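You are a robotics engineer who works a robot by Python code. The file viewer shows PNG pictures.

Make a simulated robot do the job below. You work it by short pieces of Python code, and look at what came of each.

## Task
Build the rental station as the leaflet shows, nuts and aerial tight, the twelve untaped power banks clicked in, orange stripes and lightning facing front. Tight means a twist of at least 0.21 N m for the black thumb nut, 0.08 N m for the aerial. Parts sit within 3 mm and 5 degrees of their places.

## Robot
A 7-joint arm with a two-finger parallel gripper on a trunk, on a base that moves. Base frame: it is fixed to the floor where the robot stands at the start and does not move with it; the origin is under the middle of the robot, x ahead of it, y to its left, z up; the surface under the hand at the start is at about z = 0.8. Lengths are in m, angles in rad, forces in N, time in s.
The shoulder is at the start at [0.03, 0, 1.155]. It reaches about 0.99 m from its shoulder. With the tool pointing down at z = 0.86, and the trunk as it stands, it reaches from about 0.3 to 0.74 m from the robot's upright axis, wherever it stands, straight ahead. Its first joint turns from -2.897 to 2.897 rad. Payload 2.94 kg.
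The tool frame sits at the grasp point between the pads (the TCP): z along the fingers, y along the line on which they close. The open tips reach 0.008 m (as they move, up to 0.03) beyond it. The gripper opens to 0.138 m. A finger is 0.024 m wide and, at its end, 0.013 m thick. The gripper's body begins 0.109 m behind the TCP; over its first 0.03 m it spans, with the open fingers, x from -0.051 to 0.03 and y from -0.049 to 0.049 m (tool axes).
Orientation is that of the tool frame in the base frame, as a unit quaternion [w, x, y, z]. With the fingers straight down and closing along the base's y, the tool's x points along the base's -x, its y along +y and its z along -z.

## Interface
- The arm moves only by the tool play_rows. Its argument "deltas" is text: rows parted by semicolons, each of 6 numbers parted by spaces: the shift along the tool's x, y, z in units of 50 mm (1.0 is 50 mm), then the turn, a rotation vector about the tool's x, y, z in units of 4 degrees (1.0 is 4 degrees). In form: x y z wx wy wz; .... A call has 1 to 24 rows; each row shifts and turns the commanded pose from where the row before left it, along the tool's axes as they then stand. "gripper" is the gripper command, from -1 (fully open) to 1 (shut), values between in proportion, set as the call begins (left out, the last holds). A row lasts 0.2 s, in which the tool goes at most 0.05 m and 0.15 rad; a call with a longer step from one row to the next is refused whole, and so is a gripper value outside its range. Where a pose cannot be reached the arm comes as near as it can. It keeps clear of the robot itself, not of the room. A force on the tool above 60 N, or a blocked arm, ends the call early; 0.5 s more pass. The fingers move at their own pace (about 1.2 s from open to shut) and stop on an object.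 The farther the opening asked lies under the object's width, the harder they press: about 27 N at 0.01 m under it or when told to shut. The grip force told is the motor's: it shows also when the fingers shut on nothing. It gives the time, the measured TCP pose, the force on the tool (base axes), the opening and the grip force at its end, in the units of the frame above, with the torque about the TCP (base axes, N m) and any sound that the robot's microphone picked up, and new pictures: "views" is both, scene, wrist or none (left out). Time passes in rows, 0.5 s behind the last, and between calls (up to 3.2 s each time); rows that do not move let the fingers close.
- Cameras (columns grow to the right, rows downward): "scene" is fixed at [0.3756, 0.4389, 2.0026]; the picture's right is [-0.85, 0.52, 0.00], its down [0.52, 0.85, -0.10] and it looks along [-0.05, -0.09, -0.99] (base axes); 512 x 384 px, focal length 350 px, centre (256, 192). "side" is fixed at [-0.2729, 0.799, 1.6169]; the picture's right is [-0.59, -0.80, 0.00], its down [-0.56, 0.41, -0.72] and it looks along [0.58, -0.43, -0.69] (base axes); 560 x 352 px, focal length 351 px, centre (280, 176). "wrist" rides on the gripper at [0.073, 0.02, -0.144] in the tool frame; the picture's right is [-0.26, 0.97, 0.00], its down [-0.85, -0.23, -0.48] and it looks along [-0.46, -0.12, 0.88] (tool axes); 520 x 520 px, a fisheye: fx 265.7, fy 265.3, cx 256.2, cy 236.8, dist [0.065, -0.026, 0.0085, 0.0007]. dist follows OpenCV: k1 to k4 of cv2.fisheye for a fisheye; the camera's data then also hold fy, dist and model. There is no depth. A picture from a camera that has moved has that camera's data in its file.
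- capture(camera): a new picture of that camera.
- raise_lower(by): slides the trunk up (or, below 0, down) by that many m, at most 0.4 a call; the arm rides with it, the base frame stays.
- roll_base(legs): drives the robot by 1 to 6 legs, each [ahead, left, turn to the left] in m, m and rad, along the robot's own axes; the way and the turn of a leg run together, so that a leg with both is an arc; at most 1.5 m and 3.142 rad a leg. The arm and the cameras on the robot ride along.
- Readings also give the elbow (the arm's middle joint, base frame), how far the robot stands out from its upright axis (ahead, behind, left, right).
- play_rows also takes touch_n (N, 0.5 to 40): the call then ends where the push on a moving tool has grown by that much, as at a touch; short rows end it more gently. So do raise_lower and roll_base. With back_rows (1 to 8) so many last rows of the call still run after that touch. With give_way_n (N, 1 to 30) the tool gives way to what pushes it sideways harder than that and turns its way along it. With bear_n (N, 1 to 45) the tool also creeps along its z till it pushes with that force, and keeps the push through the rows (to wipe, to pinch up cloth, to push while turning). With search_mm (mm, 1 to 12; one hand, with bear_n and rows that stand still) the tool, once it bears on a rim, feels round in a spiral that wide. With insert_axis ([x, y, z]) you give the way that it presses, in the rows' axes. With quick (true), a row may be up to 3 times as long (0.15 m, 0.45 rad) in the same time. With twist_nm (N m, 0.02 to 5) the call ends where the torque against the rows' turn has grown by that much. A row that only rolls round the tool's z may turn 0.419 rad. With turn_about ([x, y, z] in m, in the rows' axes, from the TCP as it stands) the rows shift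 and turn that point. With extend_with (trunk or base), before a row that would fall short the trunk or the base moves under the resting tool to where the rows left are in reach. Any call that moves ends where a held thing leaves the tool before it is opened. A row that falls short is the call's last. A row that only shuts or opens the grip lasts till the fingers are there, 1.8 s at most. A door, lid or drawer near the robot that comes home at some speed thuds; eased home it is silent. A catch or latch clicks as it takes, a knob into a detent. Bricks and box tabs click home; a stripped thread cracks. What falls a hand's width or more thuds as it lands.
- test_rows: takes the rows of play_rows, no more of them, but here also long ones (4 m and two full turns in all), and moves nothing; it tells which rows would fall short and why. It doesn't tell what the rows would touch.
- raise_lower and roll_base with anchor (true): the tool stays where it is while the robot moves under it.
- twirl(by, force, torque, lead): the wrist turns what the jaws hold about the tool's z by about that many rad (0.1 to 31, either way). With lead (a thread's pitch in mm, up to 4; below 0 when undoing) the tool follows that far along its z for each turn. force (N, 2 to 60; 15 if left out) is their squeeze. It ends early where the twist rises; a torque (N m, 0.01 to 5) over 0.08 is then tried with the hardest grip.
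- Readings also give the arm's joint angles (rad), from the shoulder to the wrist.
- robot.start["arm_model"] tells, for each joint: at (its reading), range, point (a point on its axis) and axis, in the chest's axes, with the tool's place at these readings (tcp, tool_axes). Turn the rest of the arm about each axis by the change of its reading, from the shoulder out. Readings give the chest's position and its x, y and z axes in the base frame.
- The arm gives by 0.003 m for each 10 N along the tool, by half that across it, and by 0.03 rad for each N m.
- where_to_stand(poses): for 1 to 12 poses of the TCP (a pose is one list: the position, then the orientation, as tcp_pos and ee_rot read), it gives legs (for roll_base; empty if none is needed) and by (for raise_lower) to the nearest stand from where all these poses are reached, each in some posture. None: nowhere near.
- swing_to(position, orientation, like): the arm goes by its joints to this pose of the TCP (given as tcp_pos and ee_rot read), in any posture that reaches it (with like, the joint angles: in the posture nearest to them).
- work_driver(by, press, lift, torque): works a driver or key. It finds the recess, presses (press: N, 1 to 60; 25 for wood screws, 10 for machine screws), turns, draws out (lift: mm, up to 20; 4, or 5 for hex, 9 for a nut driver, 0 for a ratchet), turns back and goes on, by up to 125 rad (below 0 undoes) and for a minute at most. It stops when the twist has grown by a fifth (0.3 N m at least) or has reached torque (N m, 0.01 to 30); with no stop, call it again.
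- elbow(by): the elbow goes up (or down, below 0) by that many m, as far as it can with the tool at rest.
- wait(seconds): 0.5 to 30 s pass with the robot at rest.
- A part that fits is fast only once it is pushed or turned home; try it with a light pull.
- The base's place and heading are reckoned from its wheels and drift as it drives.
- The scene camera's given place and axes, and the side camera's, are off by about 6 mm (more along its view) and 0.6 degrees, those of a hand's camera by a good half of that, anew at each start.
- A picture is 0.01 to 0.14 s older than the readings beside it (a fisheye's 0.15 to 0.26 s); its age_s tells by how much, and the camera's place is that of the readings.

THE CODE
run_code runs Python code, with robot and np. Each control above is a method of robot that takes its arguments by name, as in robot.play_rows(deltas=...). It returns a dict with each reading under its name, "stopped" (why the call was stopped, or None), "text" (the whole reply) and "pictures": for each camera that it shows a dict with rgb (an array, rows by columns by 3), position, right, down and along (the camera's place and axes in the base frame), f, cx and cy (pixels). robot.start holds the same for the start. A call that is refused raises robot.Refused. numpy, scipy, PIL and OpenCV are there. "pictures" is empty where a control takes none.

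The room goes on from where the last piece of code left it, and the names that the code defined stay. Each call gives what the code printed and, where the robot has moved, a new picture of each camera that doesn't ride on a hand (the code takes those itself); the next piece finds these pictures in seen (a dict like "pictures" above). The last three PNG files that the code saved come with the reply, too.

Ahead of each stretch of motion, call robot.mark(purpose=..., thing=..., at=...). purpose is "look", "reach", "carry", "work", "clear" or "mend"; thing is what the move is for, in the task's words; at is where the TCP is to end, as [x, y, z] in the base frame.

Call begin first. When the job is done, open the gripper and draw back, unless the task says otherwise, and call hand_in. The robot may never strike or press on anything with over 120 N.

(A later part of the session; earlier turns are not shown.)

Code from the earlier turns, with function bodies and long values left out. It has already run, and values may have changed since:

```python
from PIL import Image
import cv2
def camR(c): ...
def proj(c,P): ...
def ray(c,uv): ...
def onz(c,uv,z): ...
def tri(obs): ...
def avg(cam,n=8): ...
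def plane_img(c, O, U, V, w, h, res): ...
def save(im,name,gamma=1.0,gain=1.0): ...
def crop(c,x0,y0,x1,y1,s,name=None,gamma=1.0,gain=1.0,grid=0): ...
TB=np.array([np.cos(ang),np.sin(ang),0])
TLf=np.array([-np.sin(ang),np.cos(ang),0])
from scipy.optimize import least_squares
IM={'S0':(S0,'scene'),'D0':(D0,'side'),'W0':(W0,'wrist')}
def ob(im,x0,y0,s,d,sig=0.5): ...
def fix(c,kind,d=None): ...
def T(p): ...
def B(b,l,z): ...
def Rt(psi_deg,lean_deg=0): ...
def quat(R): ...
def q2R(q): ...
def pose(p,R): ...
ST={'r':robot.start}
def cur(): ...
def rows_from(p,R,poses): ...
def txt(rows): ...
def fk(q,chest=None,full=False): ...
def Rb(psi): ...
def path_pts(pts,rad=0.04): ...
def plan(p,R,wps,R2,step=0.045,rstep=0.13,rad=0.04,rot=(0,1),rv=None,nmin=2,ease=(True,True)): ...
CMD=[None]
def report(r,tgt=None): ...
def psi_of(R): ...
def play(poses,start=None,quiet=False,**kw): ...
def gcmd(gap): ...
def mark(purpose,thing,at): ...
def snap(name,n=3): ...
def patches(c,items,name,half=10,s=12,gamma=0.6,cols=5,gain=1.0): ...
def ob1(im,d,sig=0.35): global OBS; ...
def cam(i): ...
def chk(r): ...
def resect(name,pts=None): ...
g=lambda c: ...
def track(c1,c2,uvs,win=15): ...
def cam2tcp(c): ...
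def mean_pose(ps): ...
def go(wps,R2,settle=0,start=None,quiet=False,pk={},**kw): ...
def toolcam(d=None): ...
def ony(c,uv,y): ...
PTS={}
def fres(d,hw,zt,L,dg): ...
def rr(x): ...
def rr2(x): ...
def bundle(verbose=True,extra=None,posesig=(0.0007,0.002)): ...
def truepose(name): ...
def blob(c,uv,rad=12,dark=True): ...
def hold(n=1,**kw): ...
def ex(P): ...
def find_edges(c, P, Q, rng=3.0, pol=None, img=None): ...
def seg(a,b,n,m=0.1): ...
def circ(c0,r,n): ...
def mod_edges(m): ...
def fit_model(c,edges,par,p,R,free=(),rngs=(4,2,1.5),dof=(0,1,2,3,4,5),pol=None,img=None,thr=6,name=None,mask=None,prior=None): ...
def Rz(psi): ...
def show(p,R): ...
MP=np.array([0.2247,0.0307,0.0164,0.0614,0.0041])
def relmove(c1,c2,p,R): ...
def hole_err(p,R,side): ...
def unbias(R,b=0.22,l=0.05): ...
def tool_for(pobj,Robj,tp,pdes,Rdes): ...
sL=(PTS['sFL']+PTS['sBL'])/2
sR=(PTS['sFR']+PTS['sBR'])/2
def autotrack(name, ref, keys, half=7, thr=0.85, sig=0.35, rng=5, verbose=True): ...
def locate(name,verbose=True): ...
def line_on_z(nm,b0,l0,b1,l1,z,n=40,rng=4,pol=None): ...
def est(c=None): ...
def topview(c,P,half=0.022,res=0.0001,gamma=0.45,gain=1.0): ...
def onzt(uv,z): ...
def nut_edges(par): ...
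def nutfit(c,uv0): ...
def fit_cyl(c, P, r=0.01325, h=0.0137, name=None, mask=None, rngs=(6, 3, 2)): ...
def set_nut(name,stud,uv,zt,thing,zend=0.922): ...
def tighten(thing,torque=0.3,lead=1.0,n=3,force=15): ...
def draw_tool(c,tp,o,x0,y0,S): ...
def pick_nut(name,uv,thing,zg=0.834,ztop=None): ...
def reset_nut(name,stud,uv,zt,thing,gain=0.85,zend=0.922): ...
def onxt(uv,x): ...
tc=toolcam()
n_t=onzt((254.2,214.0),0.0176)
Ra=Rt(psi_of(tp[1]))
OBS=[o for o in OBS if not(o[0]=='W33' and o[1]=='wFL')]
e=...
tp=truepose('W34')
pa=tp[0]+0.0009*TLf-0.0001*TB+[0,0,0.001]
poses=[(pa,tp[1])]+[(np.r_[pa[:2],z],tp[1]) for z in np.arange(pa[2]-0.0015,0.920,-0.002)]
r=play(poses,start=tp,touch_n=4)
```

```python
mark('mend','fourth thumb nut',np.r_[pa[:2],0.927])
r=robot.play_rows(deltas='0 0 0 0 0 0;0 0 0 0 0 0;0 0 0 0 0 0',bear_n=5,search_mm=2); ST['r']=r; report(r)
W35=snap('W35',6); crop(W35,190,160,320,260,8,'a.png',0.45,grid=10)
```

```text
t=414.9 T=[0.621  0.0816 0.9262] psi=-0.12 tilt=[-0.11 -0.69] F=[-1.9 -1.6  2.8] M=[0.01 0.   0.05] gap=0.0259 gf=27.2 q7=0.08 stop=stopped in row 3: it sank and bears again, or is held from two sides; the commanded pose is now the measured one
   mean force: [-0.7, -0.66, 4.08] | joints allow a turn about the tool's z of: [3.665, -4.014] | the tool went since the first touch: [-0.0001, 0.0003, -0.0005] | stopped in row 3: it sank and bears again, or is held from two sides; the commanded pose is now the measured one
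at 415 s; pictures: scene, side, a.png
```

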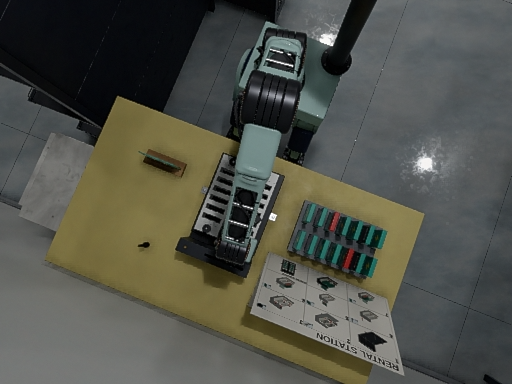

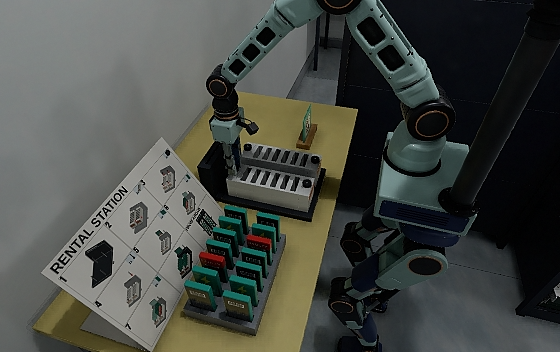

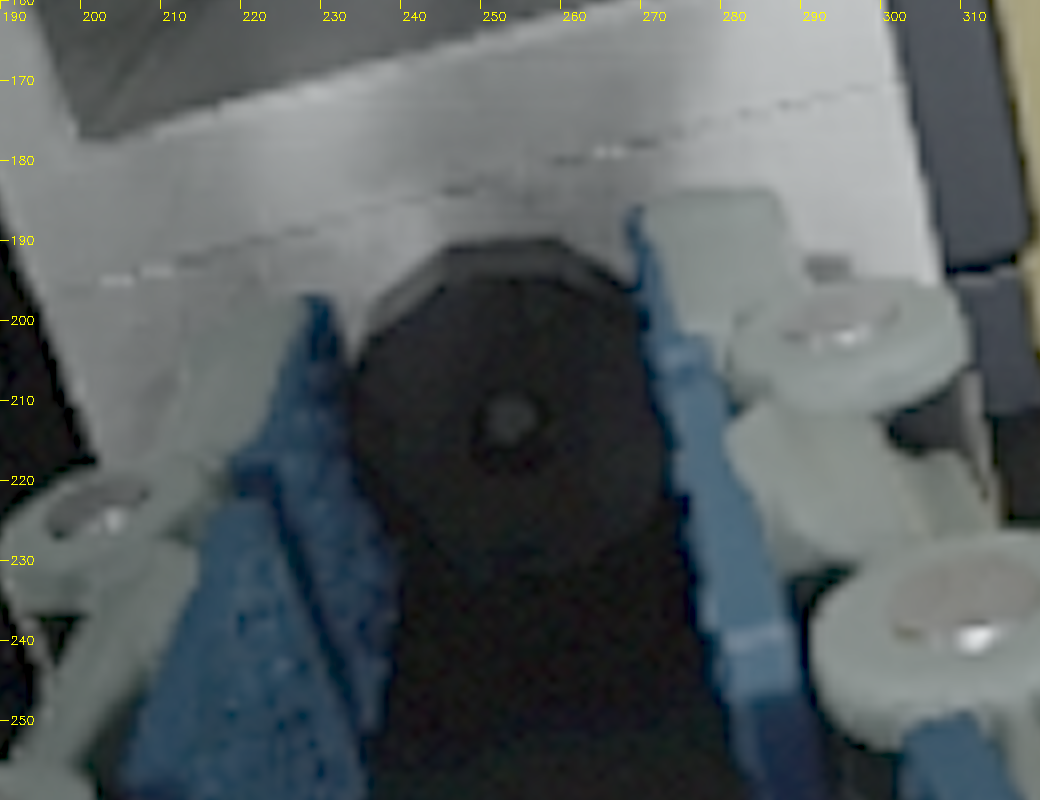

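```python
r=tighten('fourth thumb nut',n=2)
W36=snap('W36'); crop(W36,0,0,520,400,2.5,'a.png',0.6,grid=20); crop(W36,190,160,320,260,8,'b.png',0.45,grid=10)
```

```text
t=482.4 T=[0.621  0.0822 0.9204] psi=168.44 tilt=[-0.26 -0.01] F=[-0.   0.6 -0.1] M=[-0.01 -0.    0.03] gap=0.0397 gf=0.1 q7=2.92 stop=None
   mean force: [0.01, -0.15, 0.11] | fingers rolled: 22.166 | strokes: 8
t=511.1 T=[0.6213 0.0821 0.9206] psi=-19.96 tilt=[-0.87  0.08] F=[ 0.9 -0.6 -0.5] M=[-0.01  0.02  0.  ] gap=0.0386 gf=0.1 q7=0.41 stop=the twist at the wrist rose to the torque asked for
   mean force: [-0.06, 0.14, -0.17] | fingers rolled: 3.194 | strokes: 4 | stopped: the twist at the wrist rose to the torque asked for
total 25.36
at 511 s; pictures: scene, side, a.png, b.png
```

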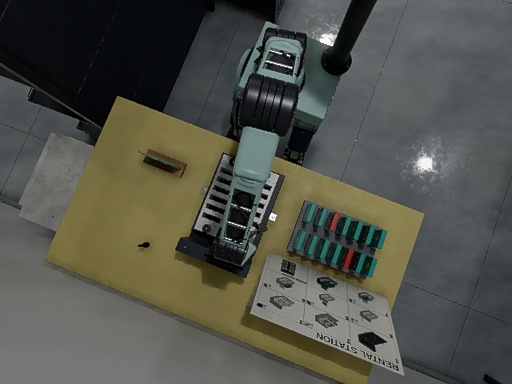

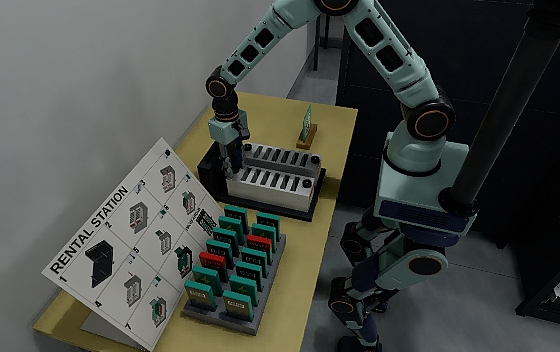

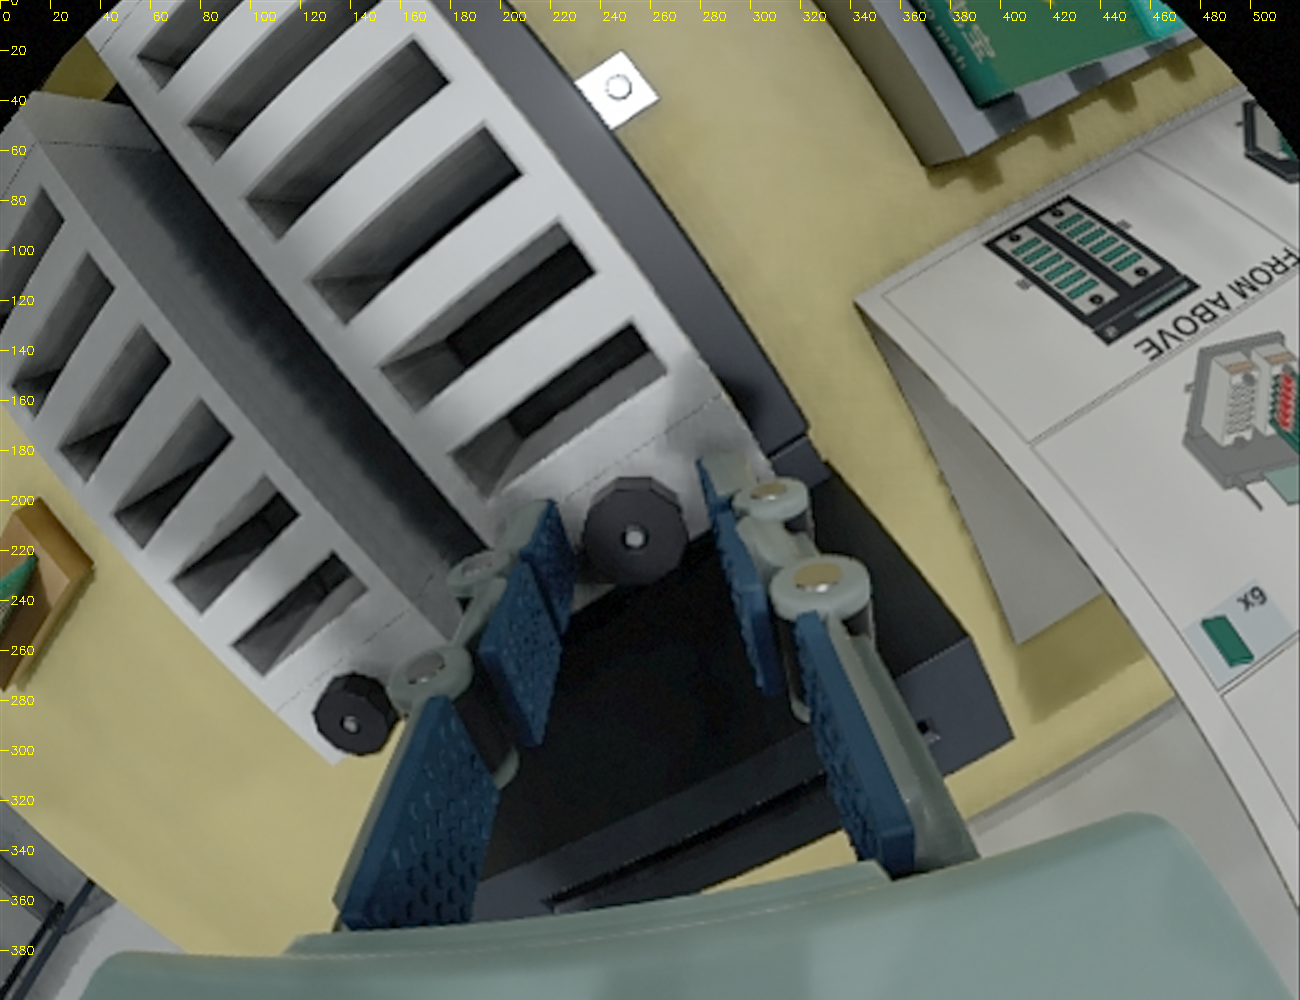

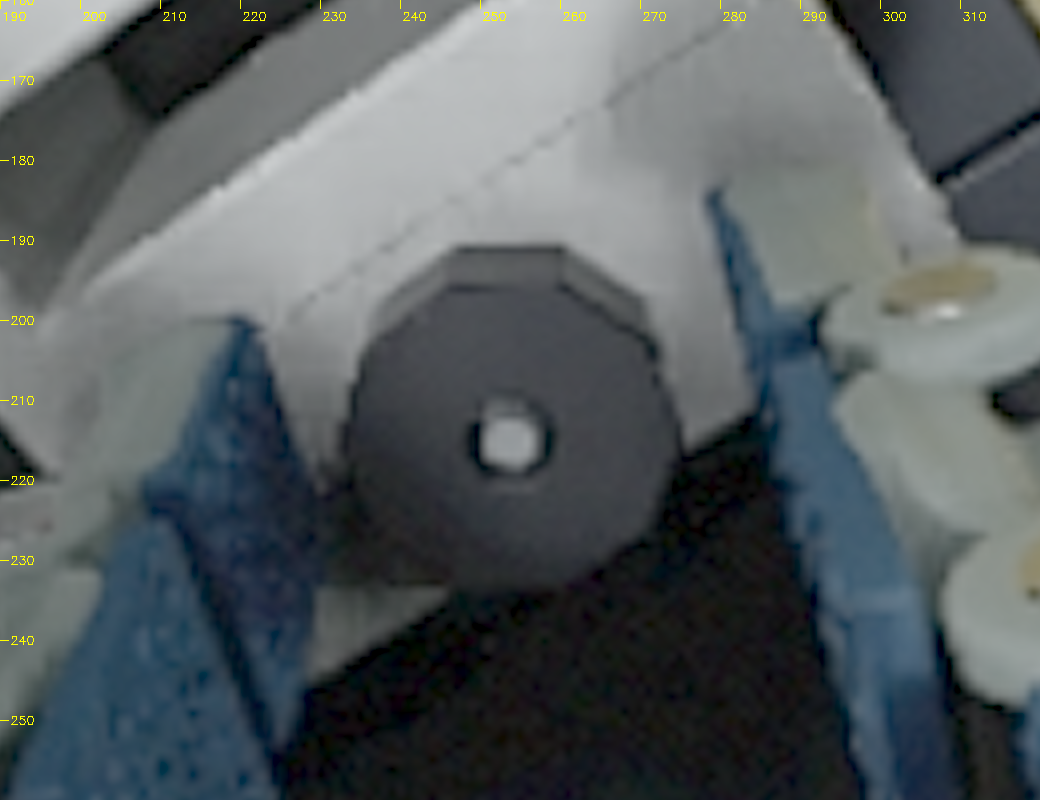

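```python
ob1('W36',dict(sBL=(253.7,215.2),sBR=(140.2,289.8),tabL=(247.6,35.0),wFL=(388.0,254.4),wBL=(405.6,295.2),hFLb=(15.6,198.8),hBLb=(37.6,226.8)),0.5); locate('W36')
c=cam('W27'); A=PTS['aertop']
for z in (0.80,0.816,0.82,0.824): print(z,proj(c,np.r_[A[:2],z]))
print('dia',np.linalg.norm(onz(c,(68,173.2),0.82)-onz(c,(72.3,194.4),0.82)))
CMD[0]=truepose('W36'); p0=CMD[0][0]
hov=np.r_[A[:2],0.926]
mark('reach','aerial',np.r_[A[:2],0.835])
r=go([np.r_[p0[:2],1.01],np.r_[hov[:2],1.01],hov],Rt(0),settle=2,pk=dict(rad=[0.04,0.07],step=0.045,rot=(0.1,0.8)))
W37=snap('W37'); c=cam('W37')
crop(W37,0,0,520,400,2.5,'a.png',0.6,grid=20)
o=crop(W37,225,150,285,220,12,gamma=0.45,gain=1.5,grid=10).copy()
for z in (0.80,0.82,A[2]):
    q=proj(c,np.r_[A[:2],z]); print(q); cv2.drawMarker(o,(int((q[0]-225)*12),int((q[1]-150)*12)),(255,0,255),cv2.MARKER_CROSS,11,1)
Image.fromarray(o).save('b.png')
```

```text
W36 [-1.11  0.42  0.1   0.19 -0.49  0.78] n 7 rms 0.9
0.8 [ 80.3588 178.0565]
0.816 [ 69.9478 183.9547]
0.82 [ 67.1864 185.5492]
0.824 [ 64.3582 187.1957]
dia 0.018173760072962227
t=513.9 T=[ 0.7511 -0.2103  0.9272] psi=0.10 tilt=[-0.11  0.04] F=[-0.   0.1  0. ] M=[ 0.01 -0.01  0.02] gap=0.0386 gf=0.0 q7=-0.38 stop=None
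   err mm [1.16 2.2  1.2 ] deg [0.04 0.11 0.1 ]
   mean force: [-0.14, 0.42, -0.87] | joints allow a turn about the tool's z of: [3.665, -2.967]
[254.9261 171.4166]
[254.7811 176.7209]
[254.159  199.7521]
at 514 s; pictures: scene, side, a.png, b.png
```

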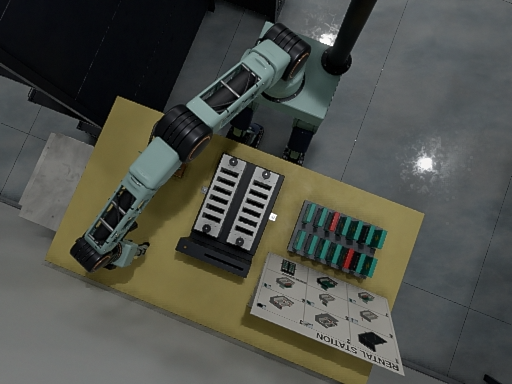

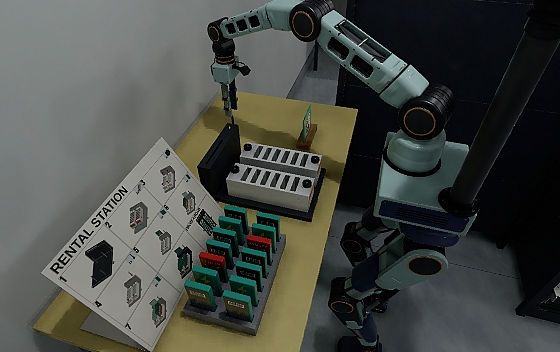

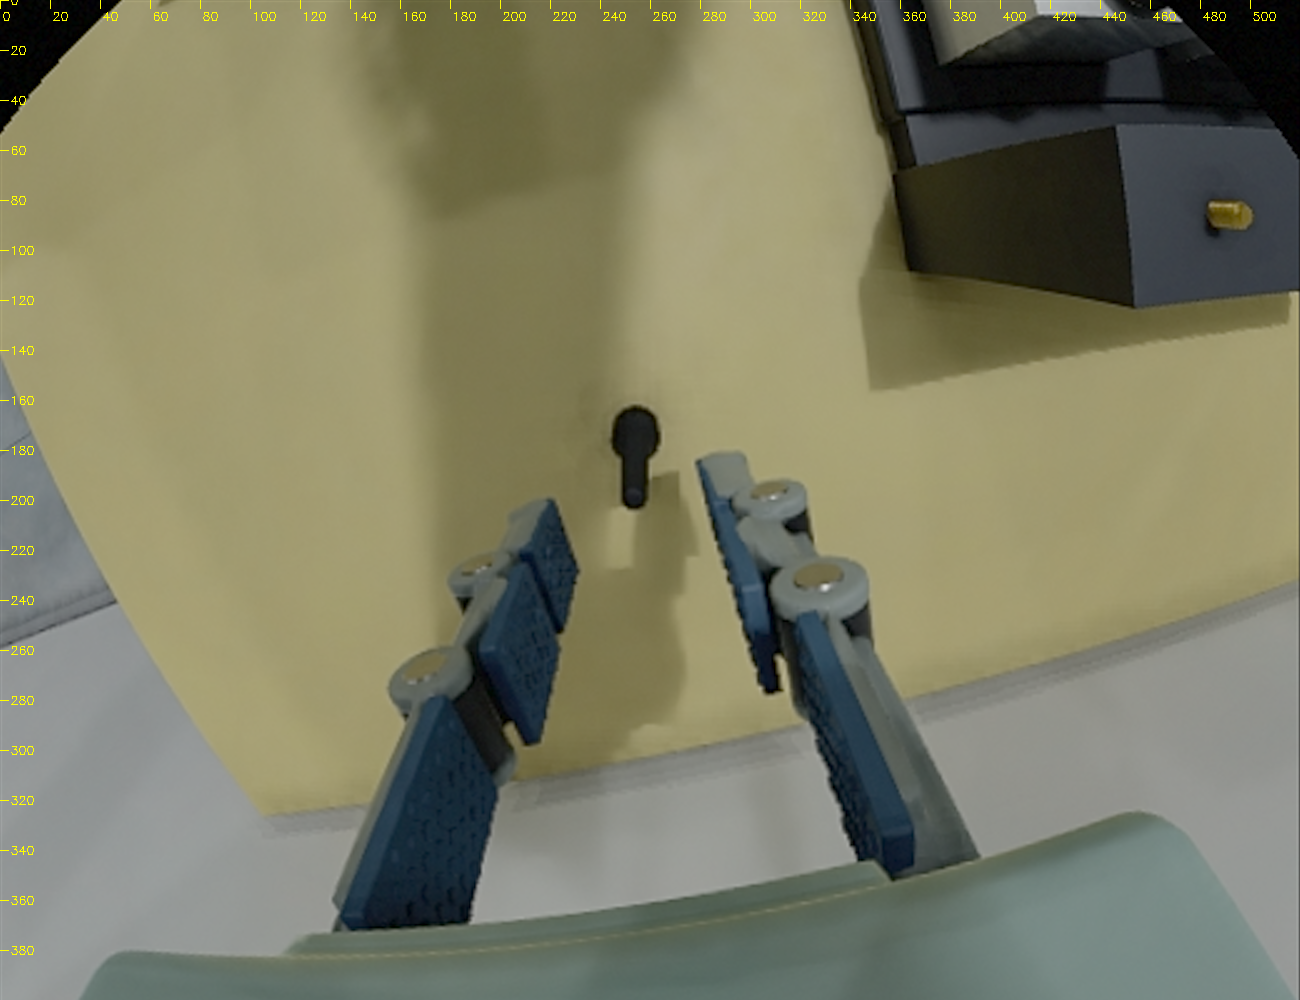

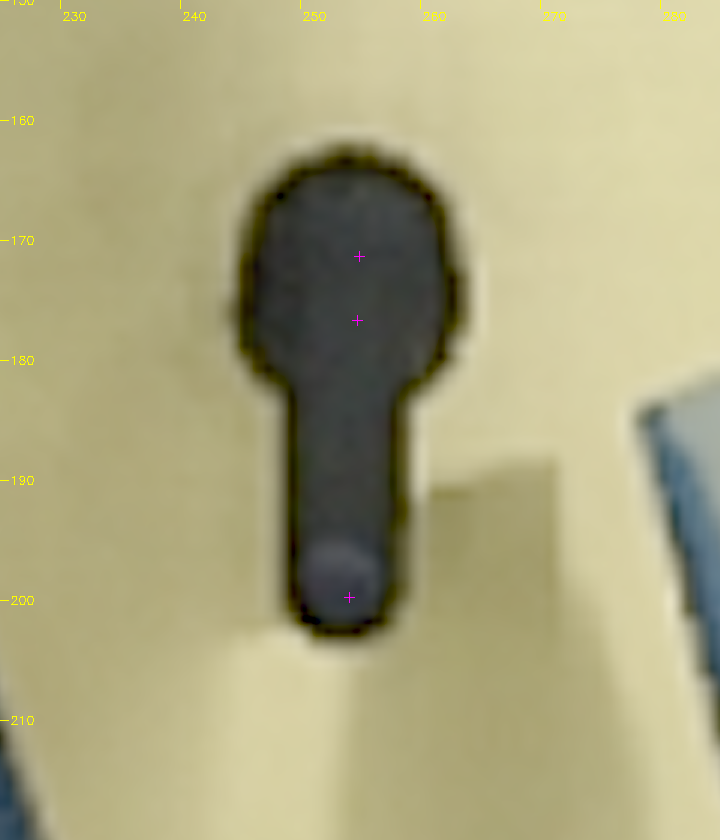

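```python
ob1('W37',dict(aertop=(253.5,198.4),wFR=(446.2,50.0),wBR=(454.2,123.2),brass=(498.5,86.0)),0.5); locate('W37')
tp=truepose('W37'); Ap=onz(cam('W37'),(253.5,198.4),A[2]); print(T(Ap),T(tp[0]))
gp=np.r_[Ap[:2],0.8355]
r=go([gp+[0,0,0.07],gp],Rt(0),start=tp,settle=2,pk=dict(rad=0.02,step=0.03),gripper=gcmd(0.032))
W38=snap('W38'); c=cam('W38')
o=crop(W38,215,180,295,290,10,gamma=0.45,gain=1.5,grid=10).copy()
for z in (0.80,0.817,A[2]):
    q=proj(tc,[0,0,cur()[0][2]-z]); print(q); cv2.drawMarker(o,(int((q[0]-215)*10),int((q[1]-180)*10)),(255,0,255),cv2.MARKER_CROSS,11,1)
Image.fromarray(o).save('b.png')
```

```text
W37 [ 0.43  0.38 -0.21 -0.85  0.25 -0.4 ] n 4 rms 1.17
[ 0.7494 -0.2124  0.8823] [ 0.7496 -0.2118  0.9285]
t=515.4 T=[ 0.7503 -0.2141  0.8326] psi=0.10 tilt=[-0.11  0.04] F=[-0.3  0.5 -0.3] M=[-0.01  0.01  0.  ] gap=0.0321 gf=0.1 q7=-0.39 stop=None
   err mm [ 0.92 -1.74 -2.9 ] deg [0.04 0.11 0.1 ]
   mean force: [0.13, 0.35, -0.49] | joints allow a turn about the tool's z of: [3.665, -2.967]
[254.023 205.273]
[253.829  215.2652]
[252.6482 278.6579]
at 515 s; pictures: scene, side, b.png
```

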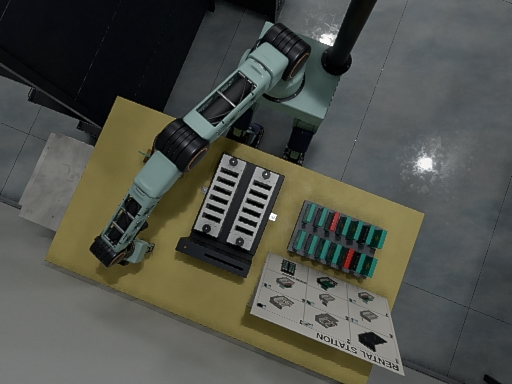

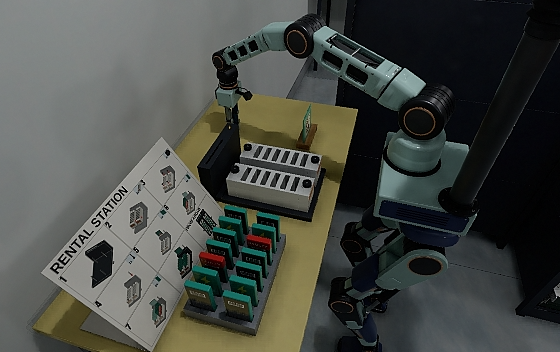

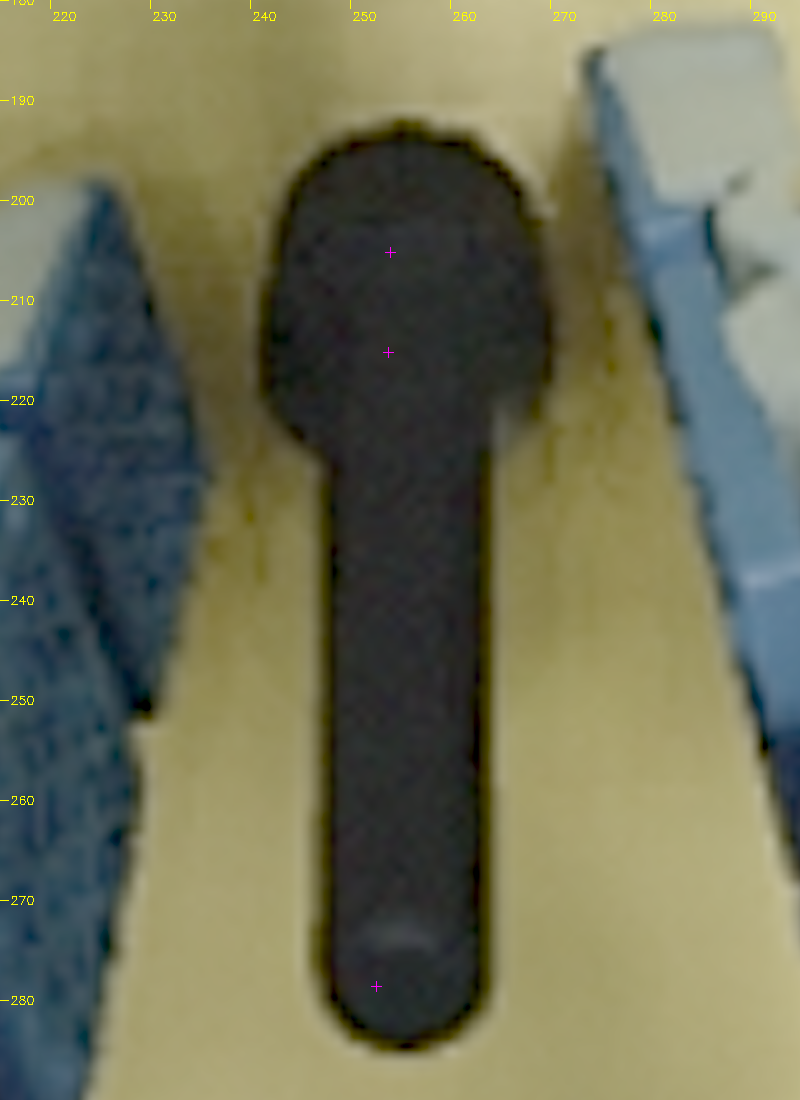

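```python
o1=onzt((255.6,204.8),0.0326); o2=onzt((255.2,277.8),0.8326-A[2]); print(o1*1000,o2*1000)
tp=est(W38); gp=tp[0]+tp[1]@np.r_[(o1[:2]+o2[:2])/2*0.9,0]+[0,0,0.0015]
r=play([(gp,tp[1])],start=tp,quiet=True)
r=hold(1,gripper=1.0); zgA=r['tcp_pos'][2]
W39=snap('W39')
if abs(r['finger_gap']-0.018)<0.003:
    s_=PTS['brass']; tgt=np.r_[s_[:2],s_[2]+(zgA-0.8)+0.007]; p0=CMD[0][0]
    mark('carry','aerial',np.r_[s_[:2],0.977])
    r=go([np.r_[p0[:2],1.012],np.r_[tgt[:2],1.012],tgt],Rt(0),settle=2,pk=dict(rad=[0.06,0.022],step=0.04))
    W40=snap('W40',6)
    crop(W40,0,0,520,400,2.5,'a.png',0.7,grid=20)
    Image.fromarray(np.hstack([crop(c_,225,180,285,290,10,gamma=0.45,gain=1.5,grid=10) for c_ in (W39,W40)])).save('b.png')
    c=cam('W40'); it={k:proj(c,PTS[k]) for k in ['sBR','sBL','wFR','wBR','wFL','wBL','slotL','slotR','hBLb','hFLb','rkBRt']}
    patches(W40,it,'c.png',cols=6)
```

```text
[ 0.0512  1.1504 32.6   ] [  0.1576   1.1645 -49.728 ]
t=516.7 T=[ 0.7492 -0.2124  0.8364] psi=0.10 tilt=[0. 0.] F=[0.1 0.3 0.1] M=[ 0.04 -0.03  0.  ] gap=0.0200 gf=27.3 q7=-0.39 stop=None
   err mm [-0.65  0.06  2.22] deg [ 0.04 -0.12 -0.03]
   mean force: [0.03, -0.04, -0.11] | joints allow a turn about the tool's z of: [3.665, -2.967]
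t=519.4 T=[ 0.6917 -0.061   0.9926] psi=-0.48 tilt=[-0.07  0.15] F=[-0.4  0.   0.4] M=[ 0.01 -0.03 -0.02] gap=0.0200 gf=26.3 q7=-0.16 stop=None
   err mm [-0.35  1.32  1.12] deg [ 0.15  0.07 -0.48]
   mean force: [0.22, 0.03, -0.84] | joints allow a turn about the tool's z of: [3.665, -3.491]
at 519 s; pictures: scene, side, a.png, b.png, c.png
```

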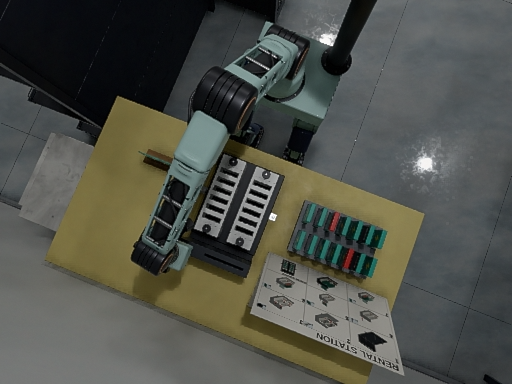

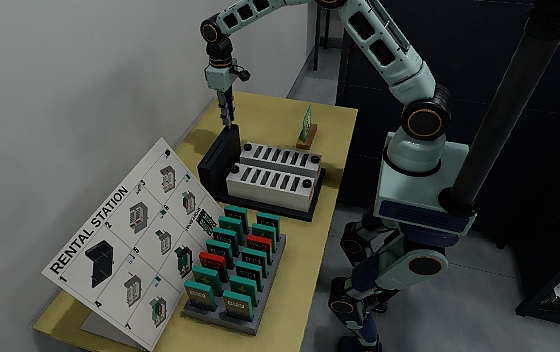

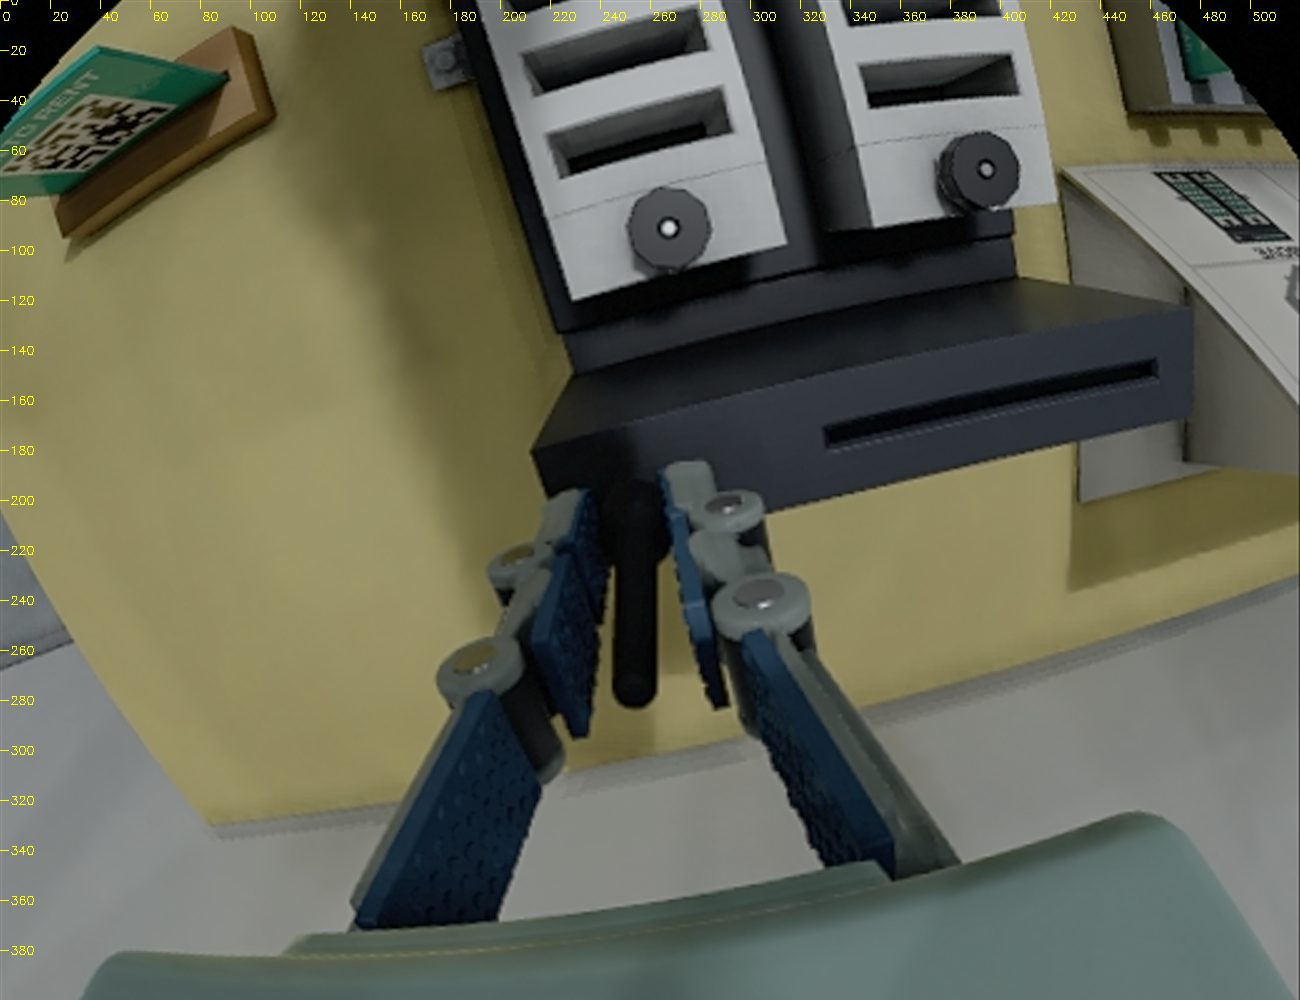

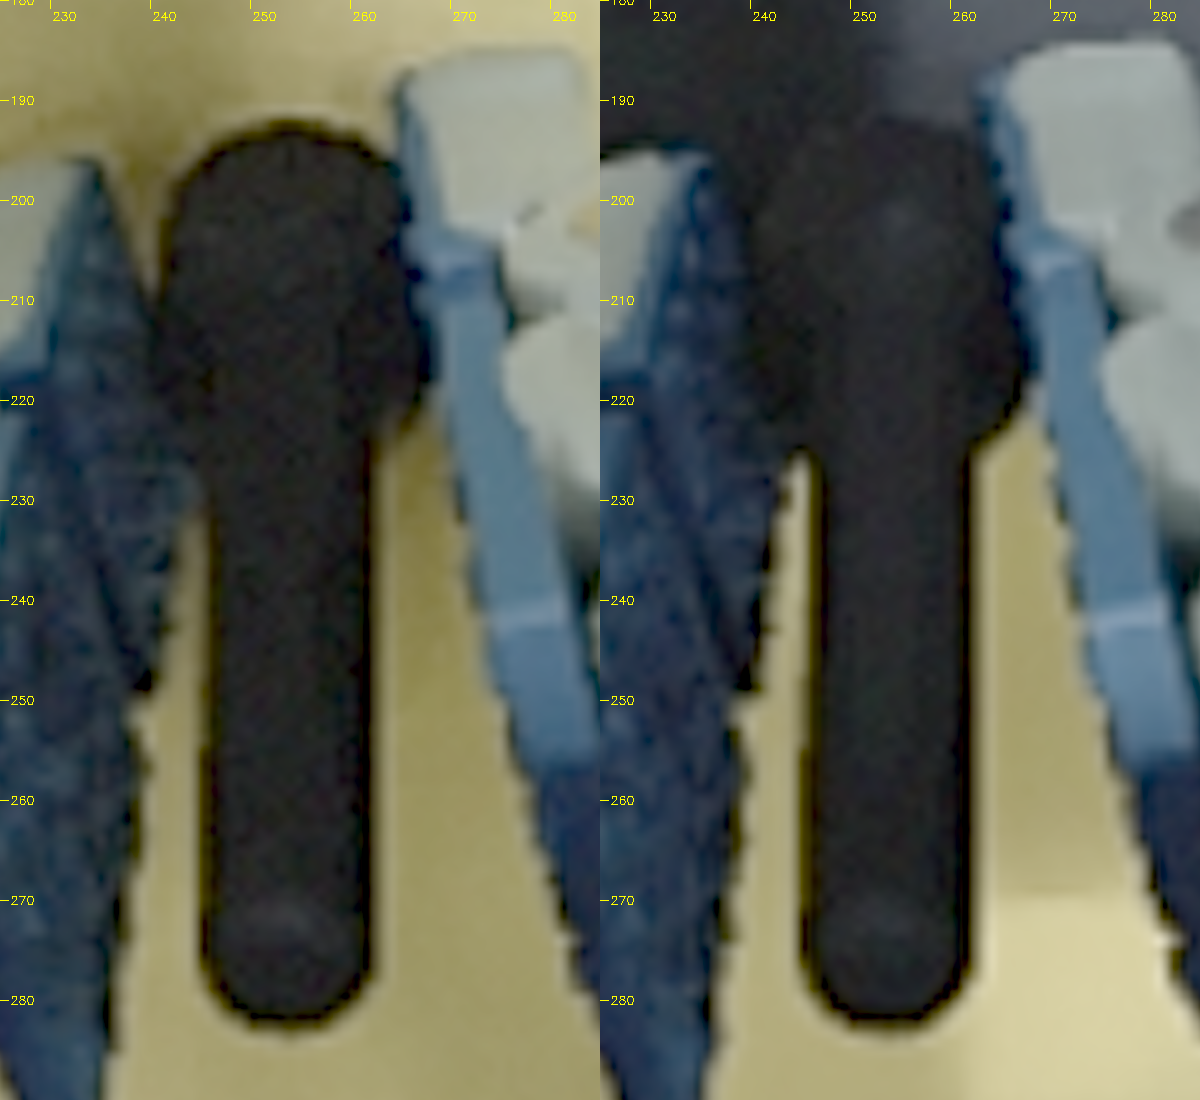

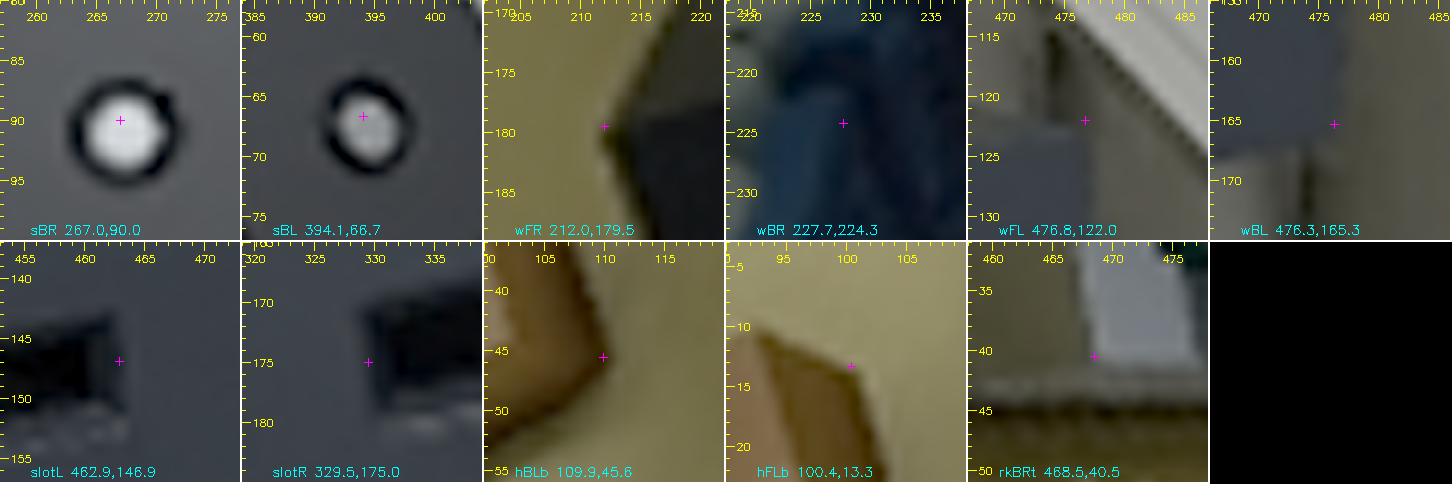

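```python
ob1('W40',dict(sBR=(267.3,91.1),sBL=(394.4,67.8),wFR=(211.8,180.3),wFL=(477.2,123.0),wBL=(476.8,166.4),slotL=(463.0,148.0),slotR=(329.6,175.7),hBLb=(110.3,46.4),hFLb=(101.0,13.6),rkBRt=(468.6,41.3)),0.35)
bundle(['sBR','sBL','brass','wFR','slotR','slotL'],extra=ex,posesig=(0.0009,0.002)); tc=toolcam()
hA=A[2]-0.8
s=least_squares(lambda x:np.r_[proj(tc,[x[0],x[1],x[2]])-[253.9,204.3],proj(tc,[x[0],x[1],x[2]-hA])-[253.8,275.9]],[0,0,0.035],x_scale=0.001); a_t=s.x; print(a_t*1000,s.fun)
s=least_squares(lambda x:np.r_[proj(tc,[x[0],x[1],x[2]])-[255.6,204.8],proj(tc,[x[0],x[1],x[2]-hA])-[255.2,277.8]],[0,0,0.035],x_scale=0.001); print('W38',s.x*1000,s.fun)
tp=truepose('W40'); print(T(tp[0]),np.degrees(T(tp[1][:,2])[:2]),'error',T(PTS['brass']-(tp[0]+tp[1]@a_t))*1000)
for i,k,uv,s in OBS:
    if k=='brass': print(i,np.round(proj(cam(i),PTS[k])-uv,2))
```

```text
wrist [ 1.5539  3.2109  7.4398 -6.5985 -1.2053  2.0727] [0.198  0.6981 1.448  0.9869 0.8741 1.0383] cost 148.71171028559002 642
  W0 [ 1.47 -0.26 -1.93 -1.27 -0.15 -0.24]
  W1 [-2.53  6.31 -0.19  2.45 -8.06 17.96]
  W3 [ 0.62 -0.2  -0.66  0.4   0.02 -2.17]
  W4 [-0.16  0.32  0.14  0.59 -0.96  0.55]
  W5 [-0.5  -0.21  0.58  1.03 -1.38  0.56]
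  W7 [ 0.24 -0.13 -0.49 -0.7   1.65 -0.26]
  W8 [ 0.26  0.05 -0.33 -0.1   0.89 -0.6 ]
  W9 [-0.14  0.81  0.42  0.2  -0.39  0.31]
  W11 [ 0.39 -0.55  0.32 -0.33 -0.32  0.76]
  W12 [-0.24 -0.03  0.56 -1.24 -0.09  0.02]
  W13 [-0.46 -0.17 -0.01 -0.59 -1.85 -0.7 ]
  W14 [ 0.26 -0.34 -0.23  0.03 -0.36  1.1 ]
  W15 [-0.6   0.11  0.03 -2.72 -0.66  6.72]
  W16 [ 0.79 -0.58 -0.36  1.3   1.15  0.53]
  W17 [-0.29  0.11  0.08  0.55  0.03 -0.3 ]
  W19 [ 0.54  0.28 -1.05 -0.16  1.   -0.7 ]
  W21 [-0.04 -1.14 -0.81  0.31  0.12 -0.58]
  W22 [ 0.72 -1.    0.04  0.69  1.73  0.72]
  W24 [ 0.74  0.89 -0.01 -0.81 -1.27 -0.18]
  W26 [-0.06 -1.52 -1.34 -0.6  -0.22  1.36]
  W27 [-0.54 -0.79 -0.25  1.21  0.8  -1.28]
  W28 [-0.25 -0.12  0.87 -0.31 -1.58 -0.98]
  W29 [-0.22  0.07  0.2  -0.73  1.16  0.98]
  W30 [-0.15 -0.12 -0.01 -1.76  1.79  0.71]
  W31 [ 0.29 -0.02 -0.82 -0.05  1.06 -0.23]
  W32 [ 0.14 -0.63 -0.75  1.22  0.64  0.93]
  W33 [-0.47 -0.    1.81 -1.38 -0.02 -0.44]
  W34 [-0.85 -0.89  0.11  0.27 -1.6   0.21]
  W36 [-0.95  0.47 -0.06  0.69 -0.01  0.55]
  W37 [ 0.45  0.46 -0.11 -0.82  0.33 -0.56]
  W40 [ 0.05 -0.37 -0.17  0.95 -0.59 -0.77]
brass [ 0.6922 -0.0622  0.9481] [0.5 0.3 1.6] []
sBL [0.6207 0.0817 0.9047] [0.4 0.3 1.6] []
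sBR [ 0.6202 -0.0301  0.9046] [0.4 0.3 1.6] []
slotL [0.6927 0.1228 0.9388] [0.4 0.4 1.6] []
slotR [ 0.6924 -0.0017  0.9387] [0.4 0.3 1.6] []
wFR [ 0.6722 -0.0889  0.9384] [0.4 0.3 1.6] [('W0', [-0.8, -0.4])]
[-0.1929  0.269  34.727 ] [ 0.5986  0.0093 -0.3667 -0.0052]
W38 [-0.0591  1.103  32.9297] [-0.0116 -0.0001  0.0071  0.    ]
[ 0.6924 -0.0614  0.9927] [0.0136 0.0839] error [-0.3937 -1.1229 -9.8894]
S0 [ 0.17 -0.05]
D0 [-0.03  0.12]
W0 [0.33 0.13]
W1 [-0.38 -0.19]
W3 [ 0.24 -0.09]
W7 [0.17 0.35]
W28 [ 0.16 -0.05]
W29 [-0.05 -0.24]
W30 [-0.03  0.06]
W32 [0.05 0.09]
W33 [-0.19  0.17]
W34 [-0.11  0.08]
W37 [-0.36  0.1 ]
at 519 s; pictures: none, as the robot has not moved
```

```python
a_t[1]=0.0001
e=PTS['brass']-(tp[0]+tp[1]@a_t); e[2]=0; pa=tp[0]+0.75*e
mark('carry','aerial',np.r_[pa[:2],0.977])
r=play([(np.r_[pa[:2],z],tp[1]) for z in np.arange(pa[2]-0.001,0.970,-0.002)],start=tp,touch_n=5)
r=robot.wait(seconds=0.5); ST['r']=r
W41=snap('W41',4)
autotrack('W41','W40',['sBR','sBL','wFR','wFL','wBL','slotL','slotR','hBLb'],half=6,thr=0.85); locate('W41')
tp=truepose('W41'); print(T(tp[0]),'error',T(PTS['brass']-(tp[0]+tp[1]@a_t))*1000)
crop(W41,190,160,320,300,7,'a.png',0.45,gain=1.5,grid=10)
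```

```text
t=521.4 T=[ 0.6919 -0.0616  0.984 ] psi=-0.48 tilt=[-0.07  0.15] F=[-0.5 -0.3  0.3] M=[ 0.01 -0.01 -0.01] gap=0.0200 gf=26.5 q7=-0.16 stop=stopped in row 7: the force on the tool changed by as much as was asked; the commanded pose now lies on the row's line, as far along as the tool got
   err mm [-0.2   0.46 12.33] deg [ 0.06  0.09 -0.18]
   joints allow a turn about the tool's z of: [3.665, -3.491] | stopped in row 7: the force on the tool changed by as much as was asked; the commanded pose now lies on the row's line, as far along as the tool got
sBR [ 0.99 -1.1  -0.15]; sBL [ 0.99 -1.   -0.1 ]; wFR [ 1.  -1.1 -0.5]; wFL [ 0.98 -3.15 -1.55]; wBL [ 0.92 -3.9   0.1 ]; slotL [ 0.98 -0.9  -0.15]; slotR [ 0.98 -1.35 -0.15]; hBLb [ 0.99 -0.35  0.25]; 
W41 [ 0.44  0.53 -0.88  0.32  2.23  0.11] n 8 rms 2.03
[ 0.6911 -0.0621  0.9844] error [ 0.832  -0.2913 -1.6152]
at 522 s; pictures: scene, side, a.png
```

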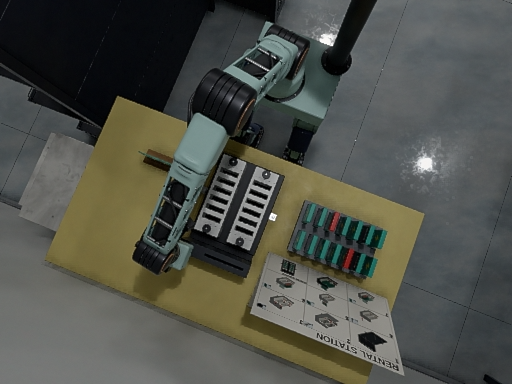

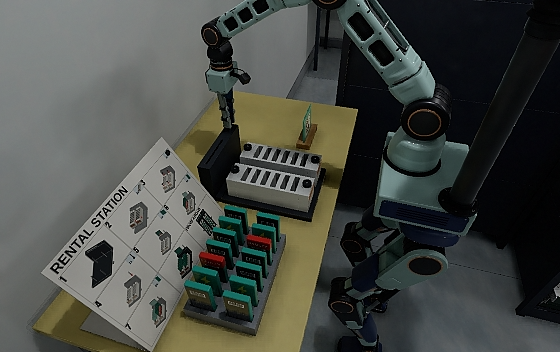

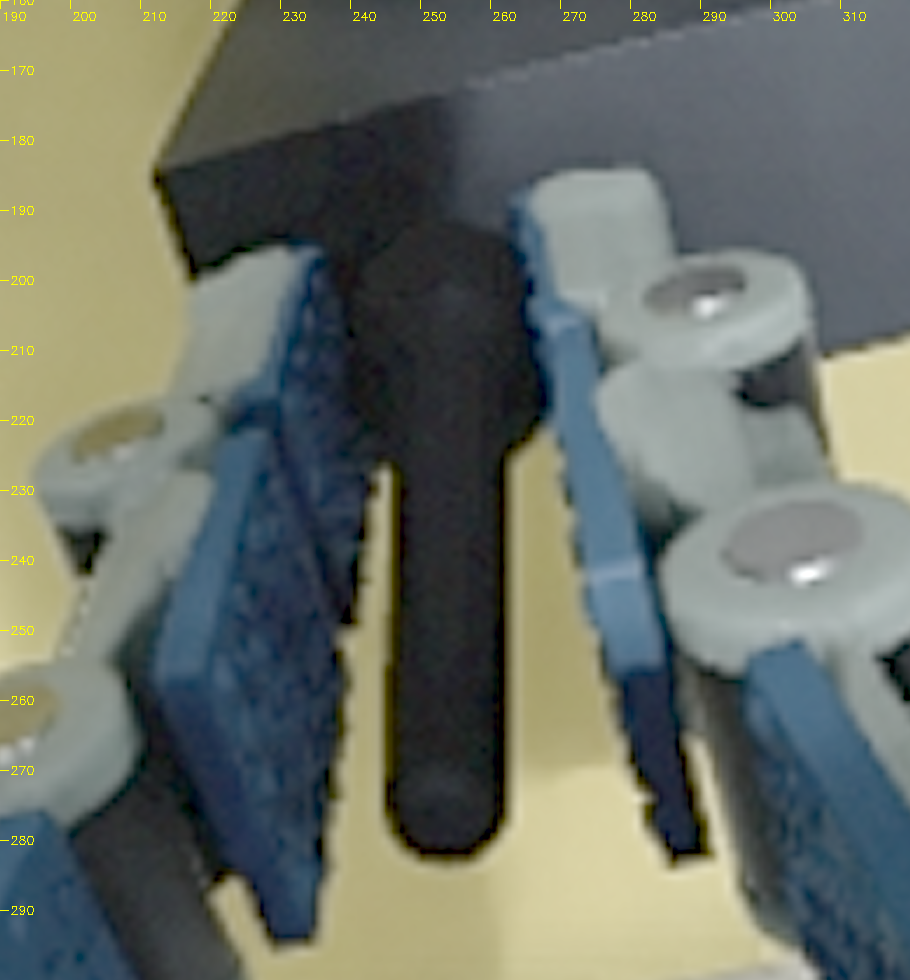

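```python
OBS=[o for o in OBS if not(o[0]=='W41' and o[1] in('wFL','wBL'))]; locate('W41')
tp=truepose('W41'); e=PTS['brass']-(tp[0]+tp[1]@a_t); print(T(e)*1000); e[2]=0
def wiggle(tp,e,rad=0.0007,n=6,bear=4):
    c0=tp[0]+e; a0=np.arctan2(e[1],e[0])
    poses=[(c0,tp[1])]*2+[(c0+rad*np.array([np.cos(a0+t),np.sin(a0+t),0]),tp[1]) for t in np.linspace(0,2*np.pi,n,endpoint=False)]+[(c0,tp[1])]*2
    return play(poses,start=tp,bear_n=bear)
mark('work','aerial',np.r_[tp[0][:2],0.978])
r=wiggle(tp,e*0.8)
W42=snap('W42',4); crop(W42,190,160,320,300,7,'a.png',0.45,gain=1.5,grid=10)
```

```text
W41 [ 0.78  0.35 -0.31  0.57  0.54 -0.49] n 6 rms 0.39
[ 0.769  -0.2762 -1.0134]
t=524.1 T=[ 0.6907 -0.0622  0.9791] psi=-0.48 tilt=[-0.15 -0.07] F=[-4.4 -0.9  4. ] M=[-0.01  0.1  -0.02] gap=0.0200 gf=26.7 q7=-0.16 stop=None
   err mm [-1.15  0.1  -4.69] deg [-0.24  0.15 -0.16]
   joints allow a turn about the tool's z of: [3.665, -3.491]
at 524 s; pictures: scene, side, a.png
```

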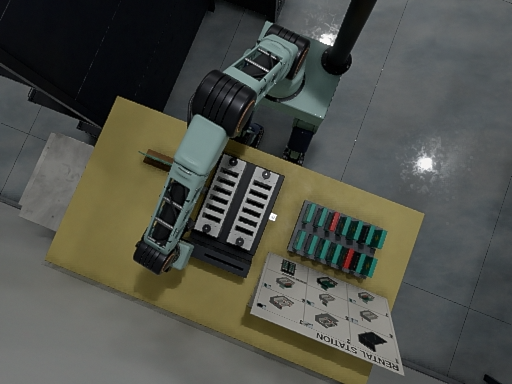

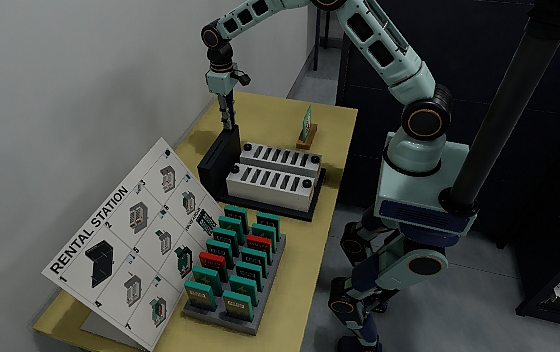

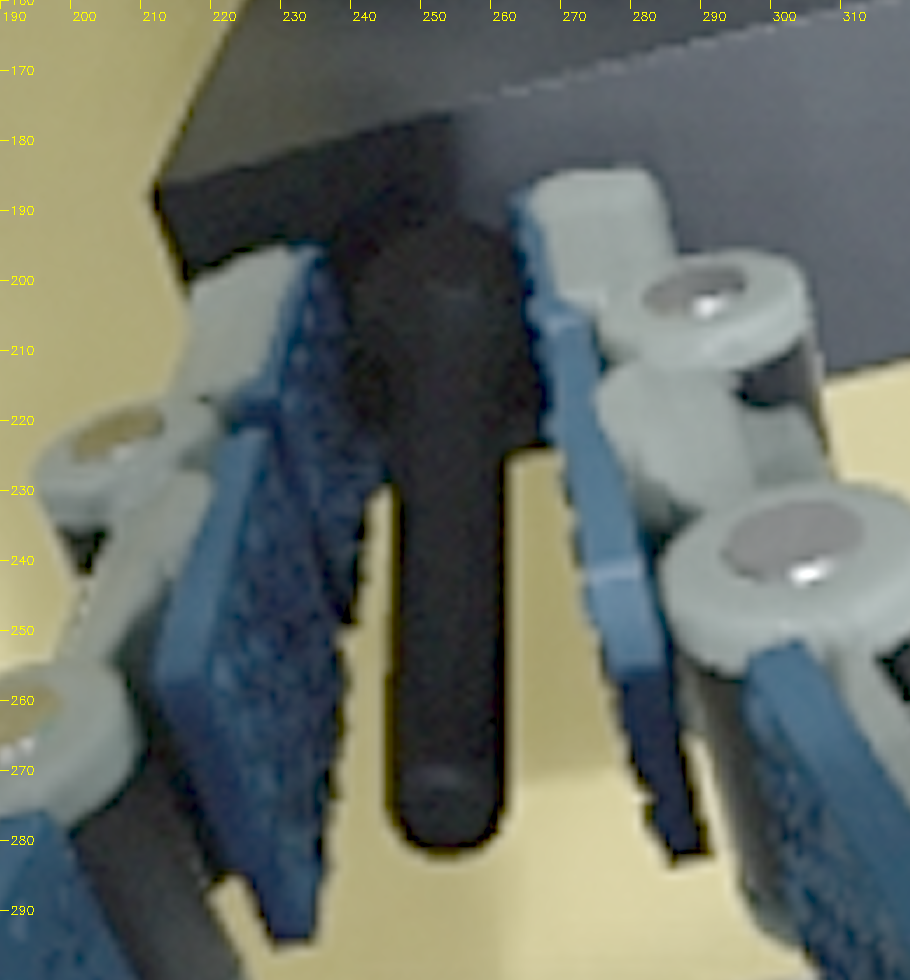

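```python
tp=est(W42)
mark('work','aerial',tp[0]-[0,0,0.004])
r=play([(tp[0]-0.0007*TB,tp[1])]*2,start=tp)
r=tighten('aerial',torque=0.12,lead=0.9,n=1,force=12)
W43=snap('W43'); crop(W43,0,0,520,400,2.5,'a.png',0.6,grid=20); crop(W43,190,160,320,300,7,'b.png',0.45,gain=1.5,grid=10)
```

```text
t=524.6 T=[ 0.6907 -0.0622  0.9791] psi=-0.48 tilt=[-0.11  0.04] F=[-2.7 -1.7  3.1] M=[-0.01  0.16  0.03] gap=0.0200 gf=27.4 q7=-0.16 stop=None
   err mm [ 0.33 -0.21  0.16] deg [ 0.08 -0.09 -0.09]
   joints allow a turn about the tool's z of: [3.665, -3.491]
t=592.0 T=[ 0.6924 -0.0614  0.9745] psi=-18.10 tilt=[0.   0.26] F=[-0.3 -0.2 -0.7] M=[ 0.01 -0.01 -0.01] gap=0.0312 gf=0.0 q7=0.14 stop=the twist at the wrist rose to the torque asked for
   mean force: [-0.24, 0.29, 0.04] | fingers rolled: 19.094 | strokes: 9 | stopped: the twist at the wrist rose to the torque asked for
total 19.094
at 592 s; pictures: scene, side, a.png, b.png
```

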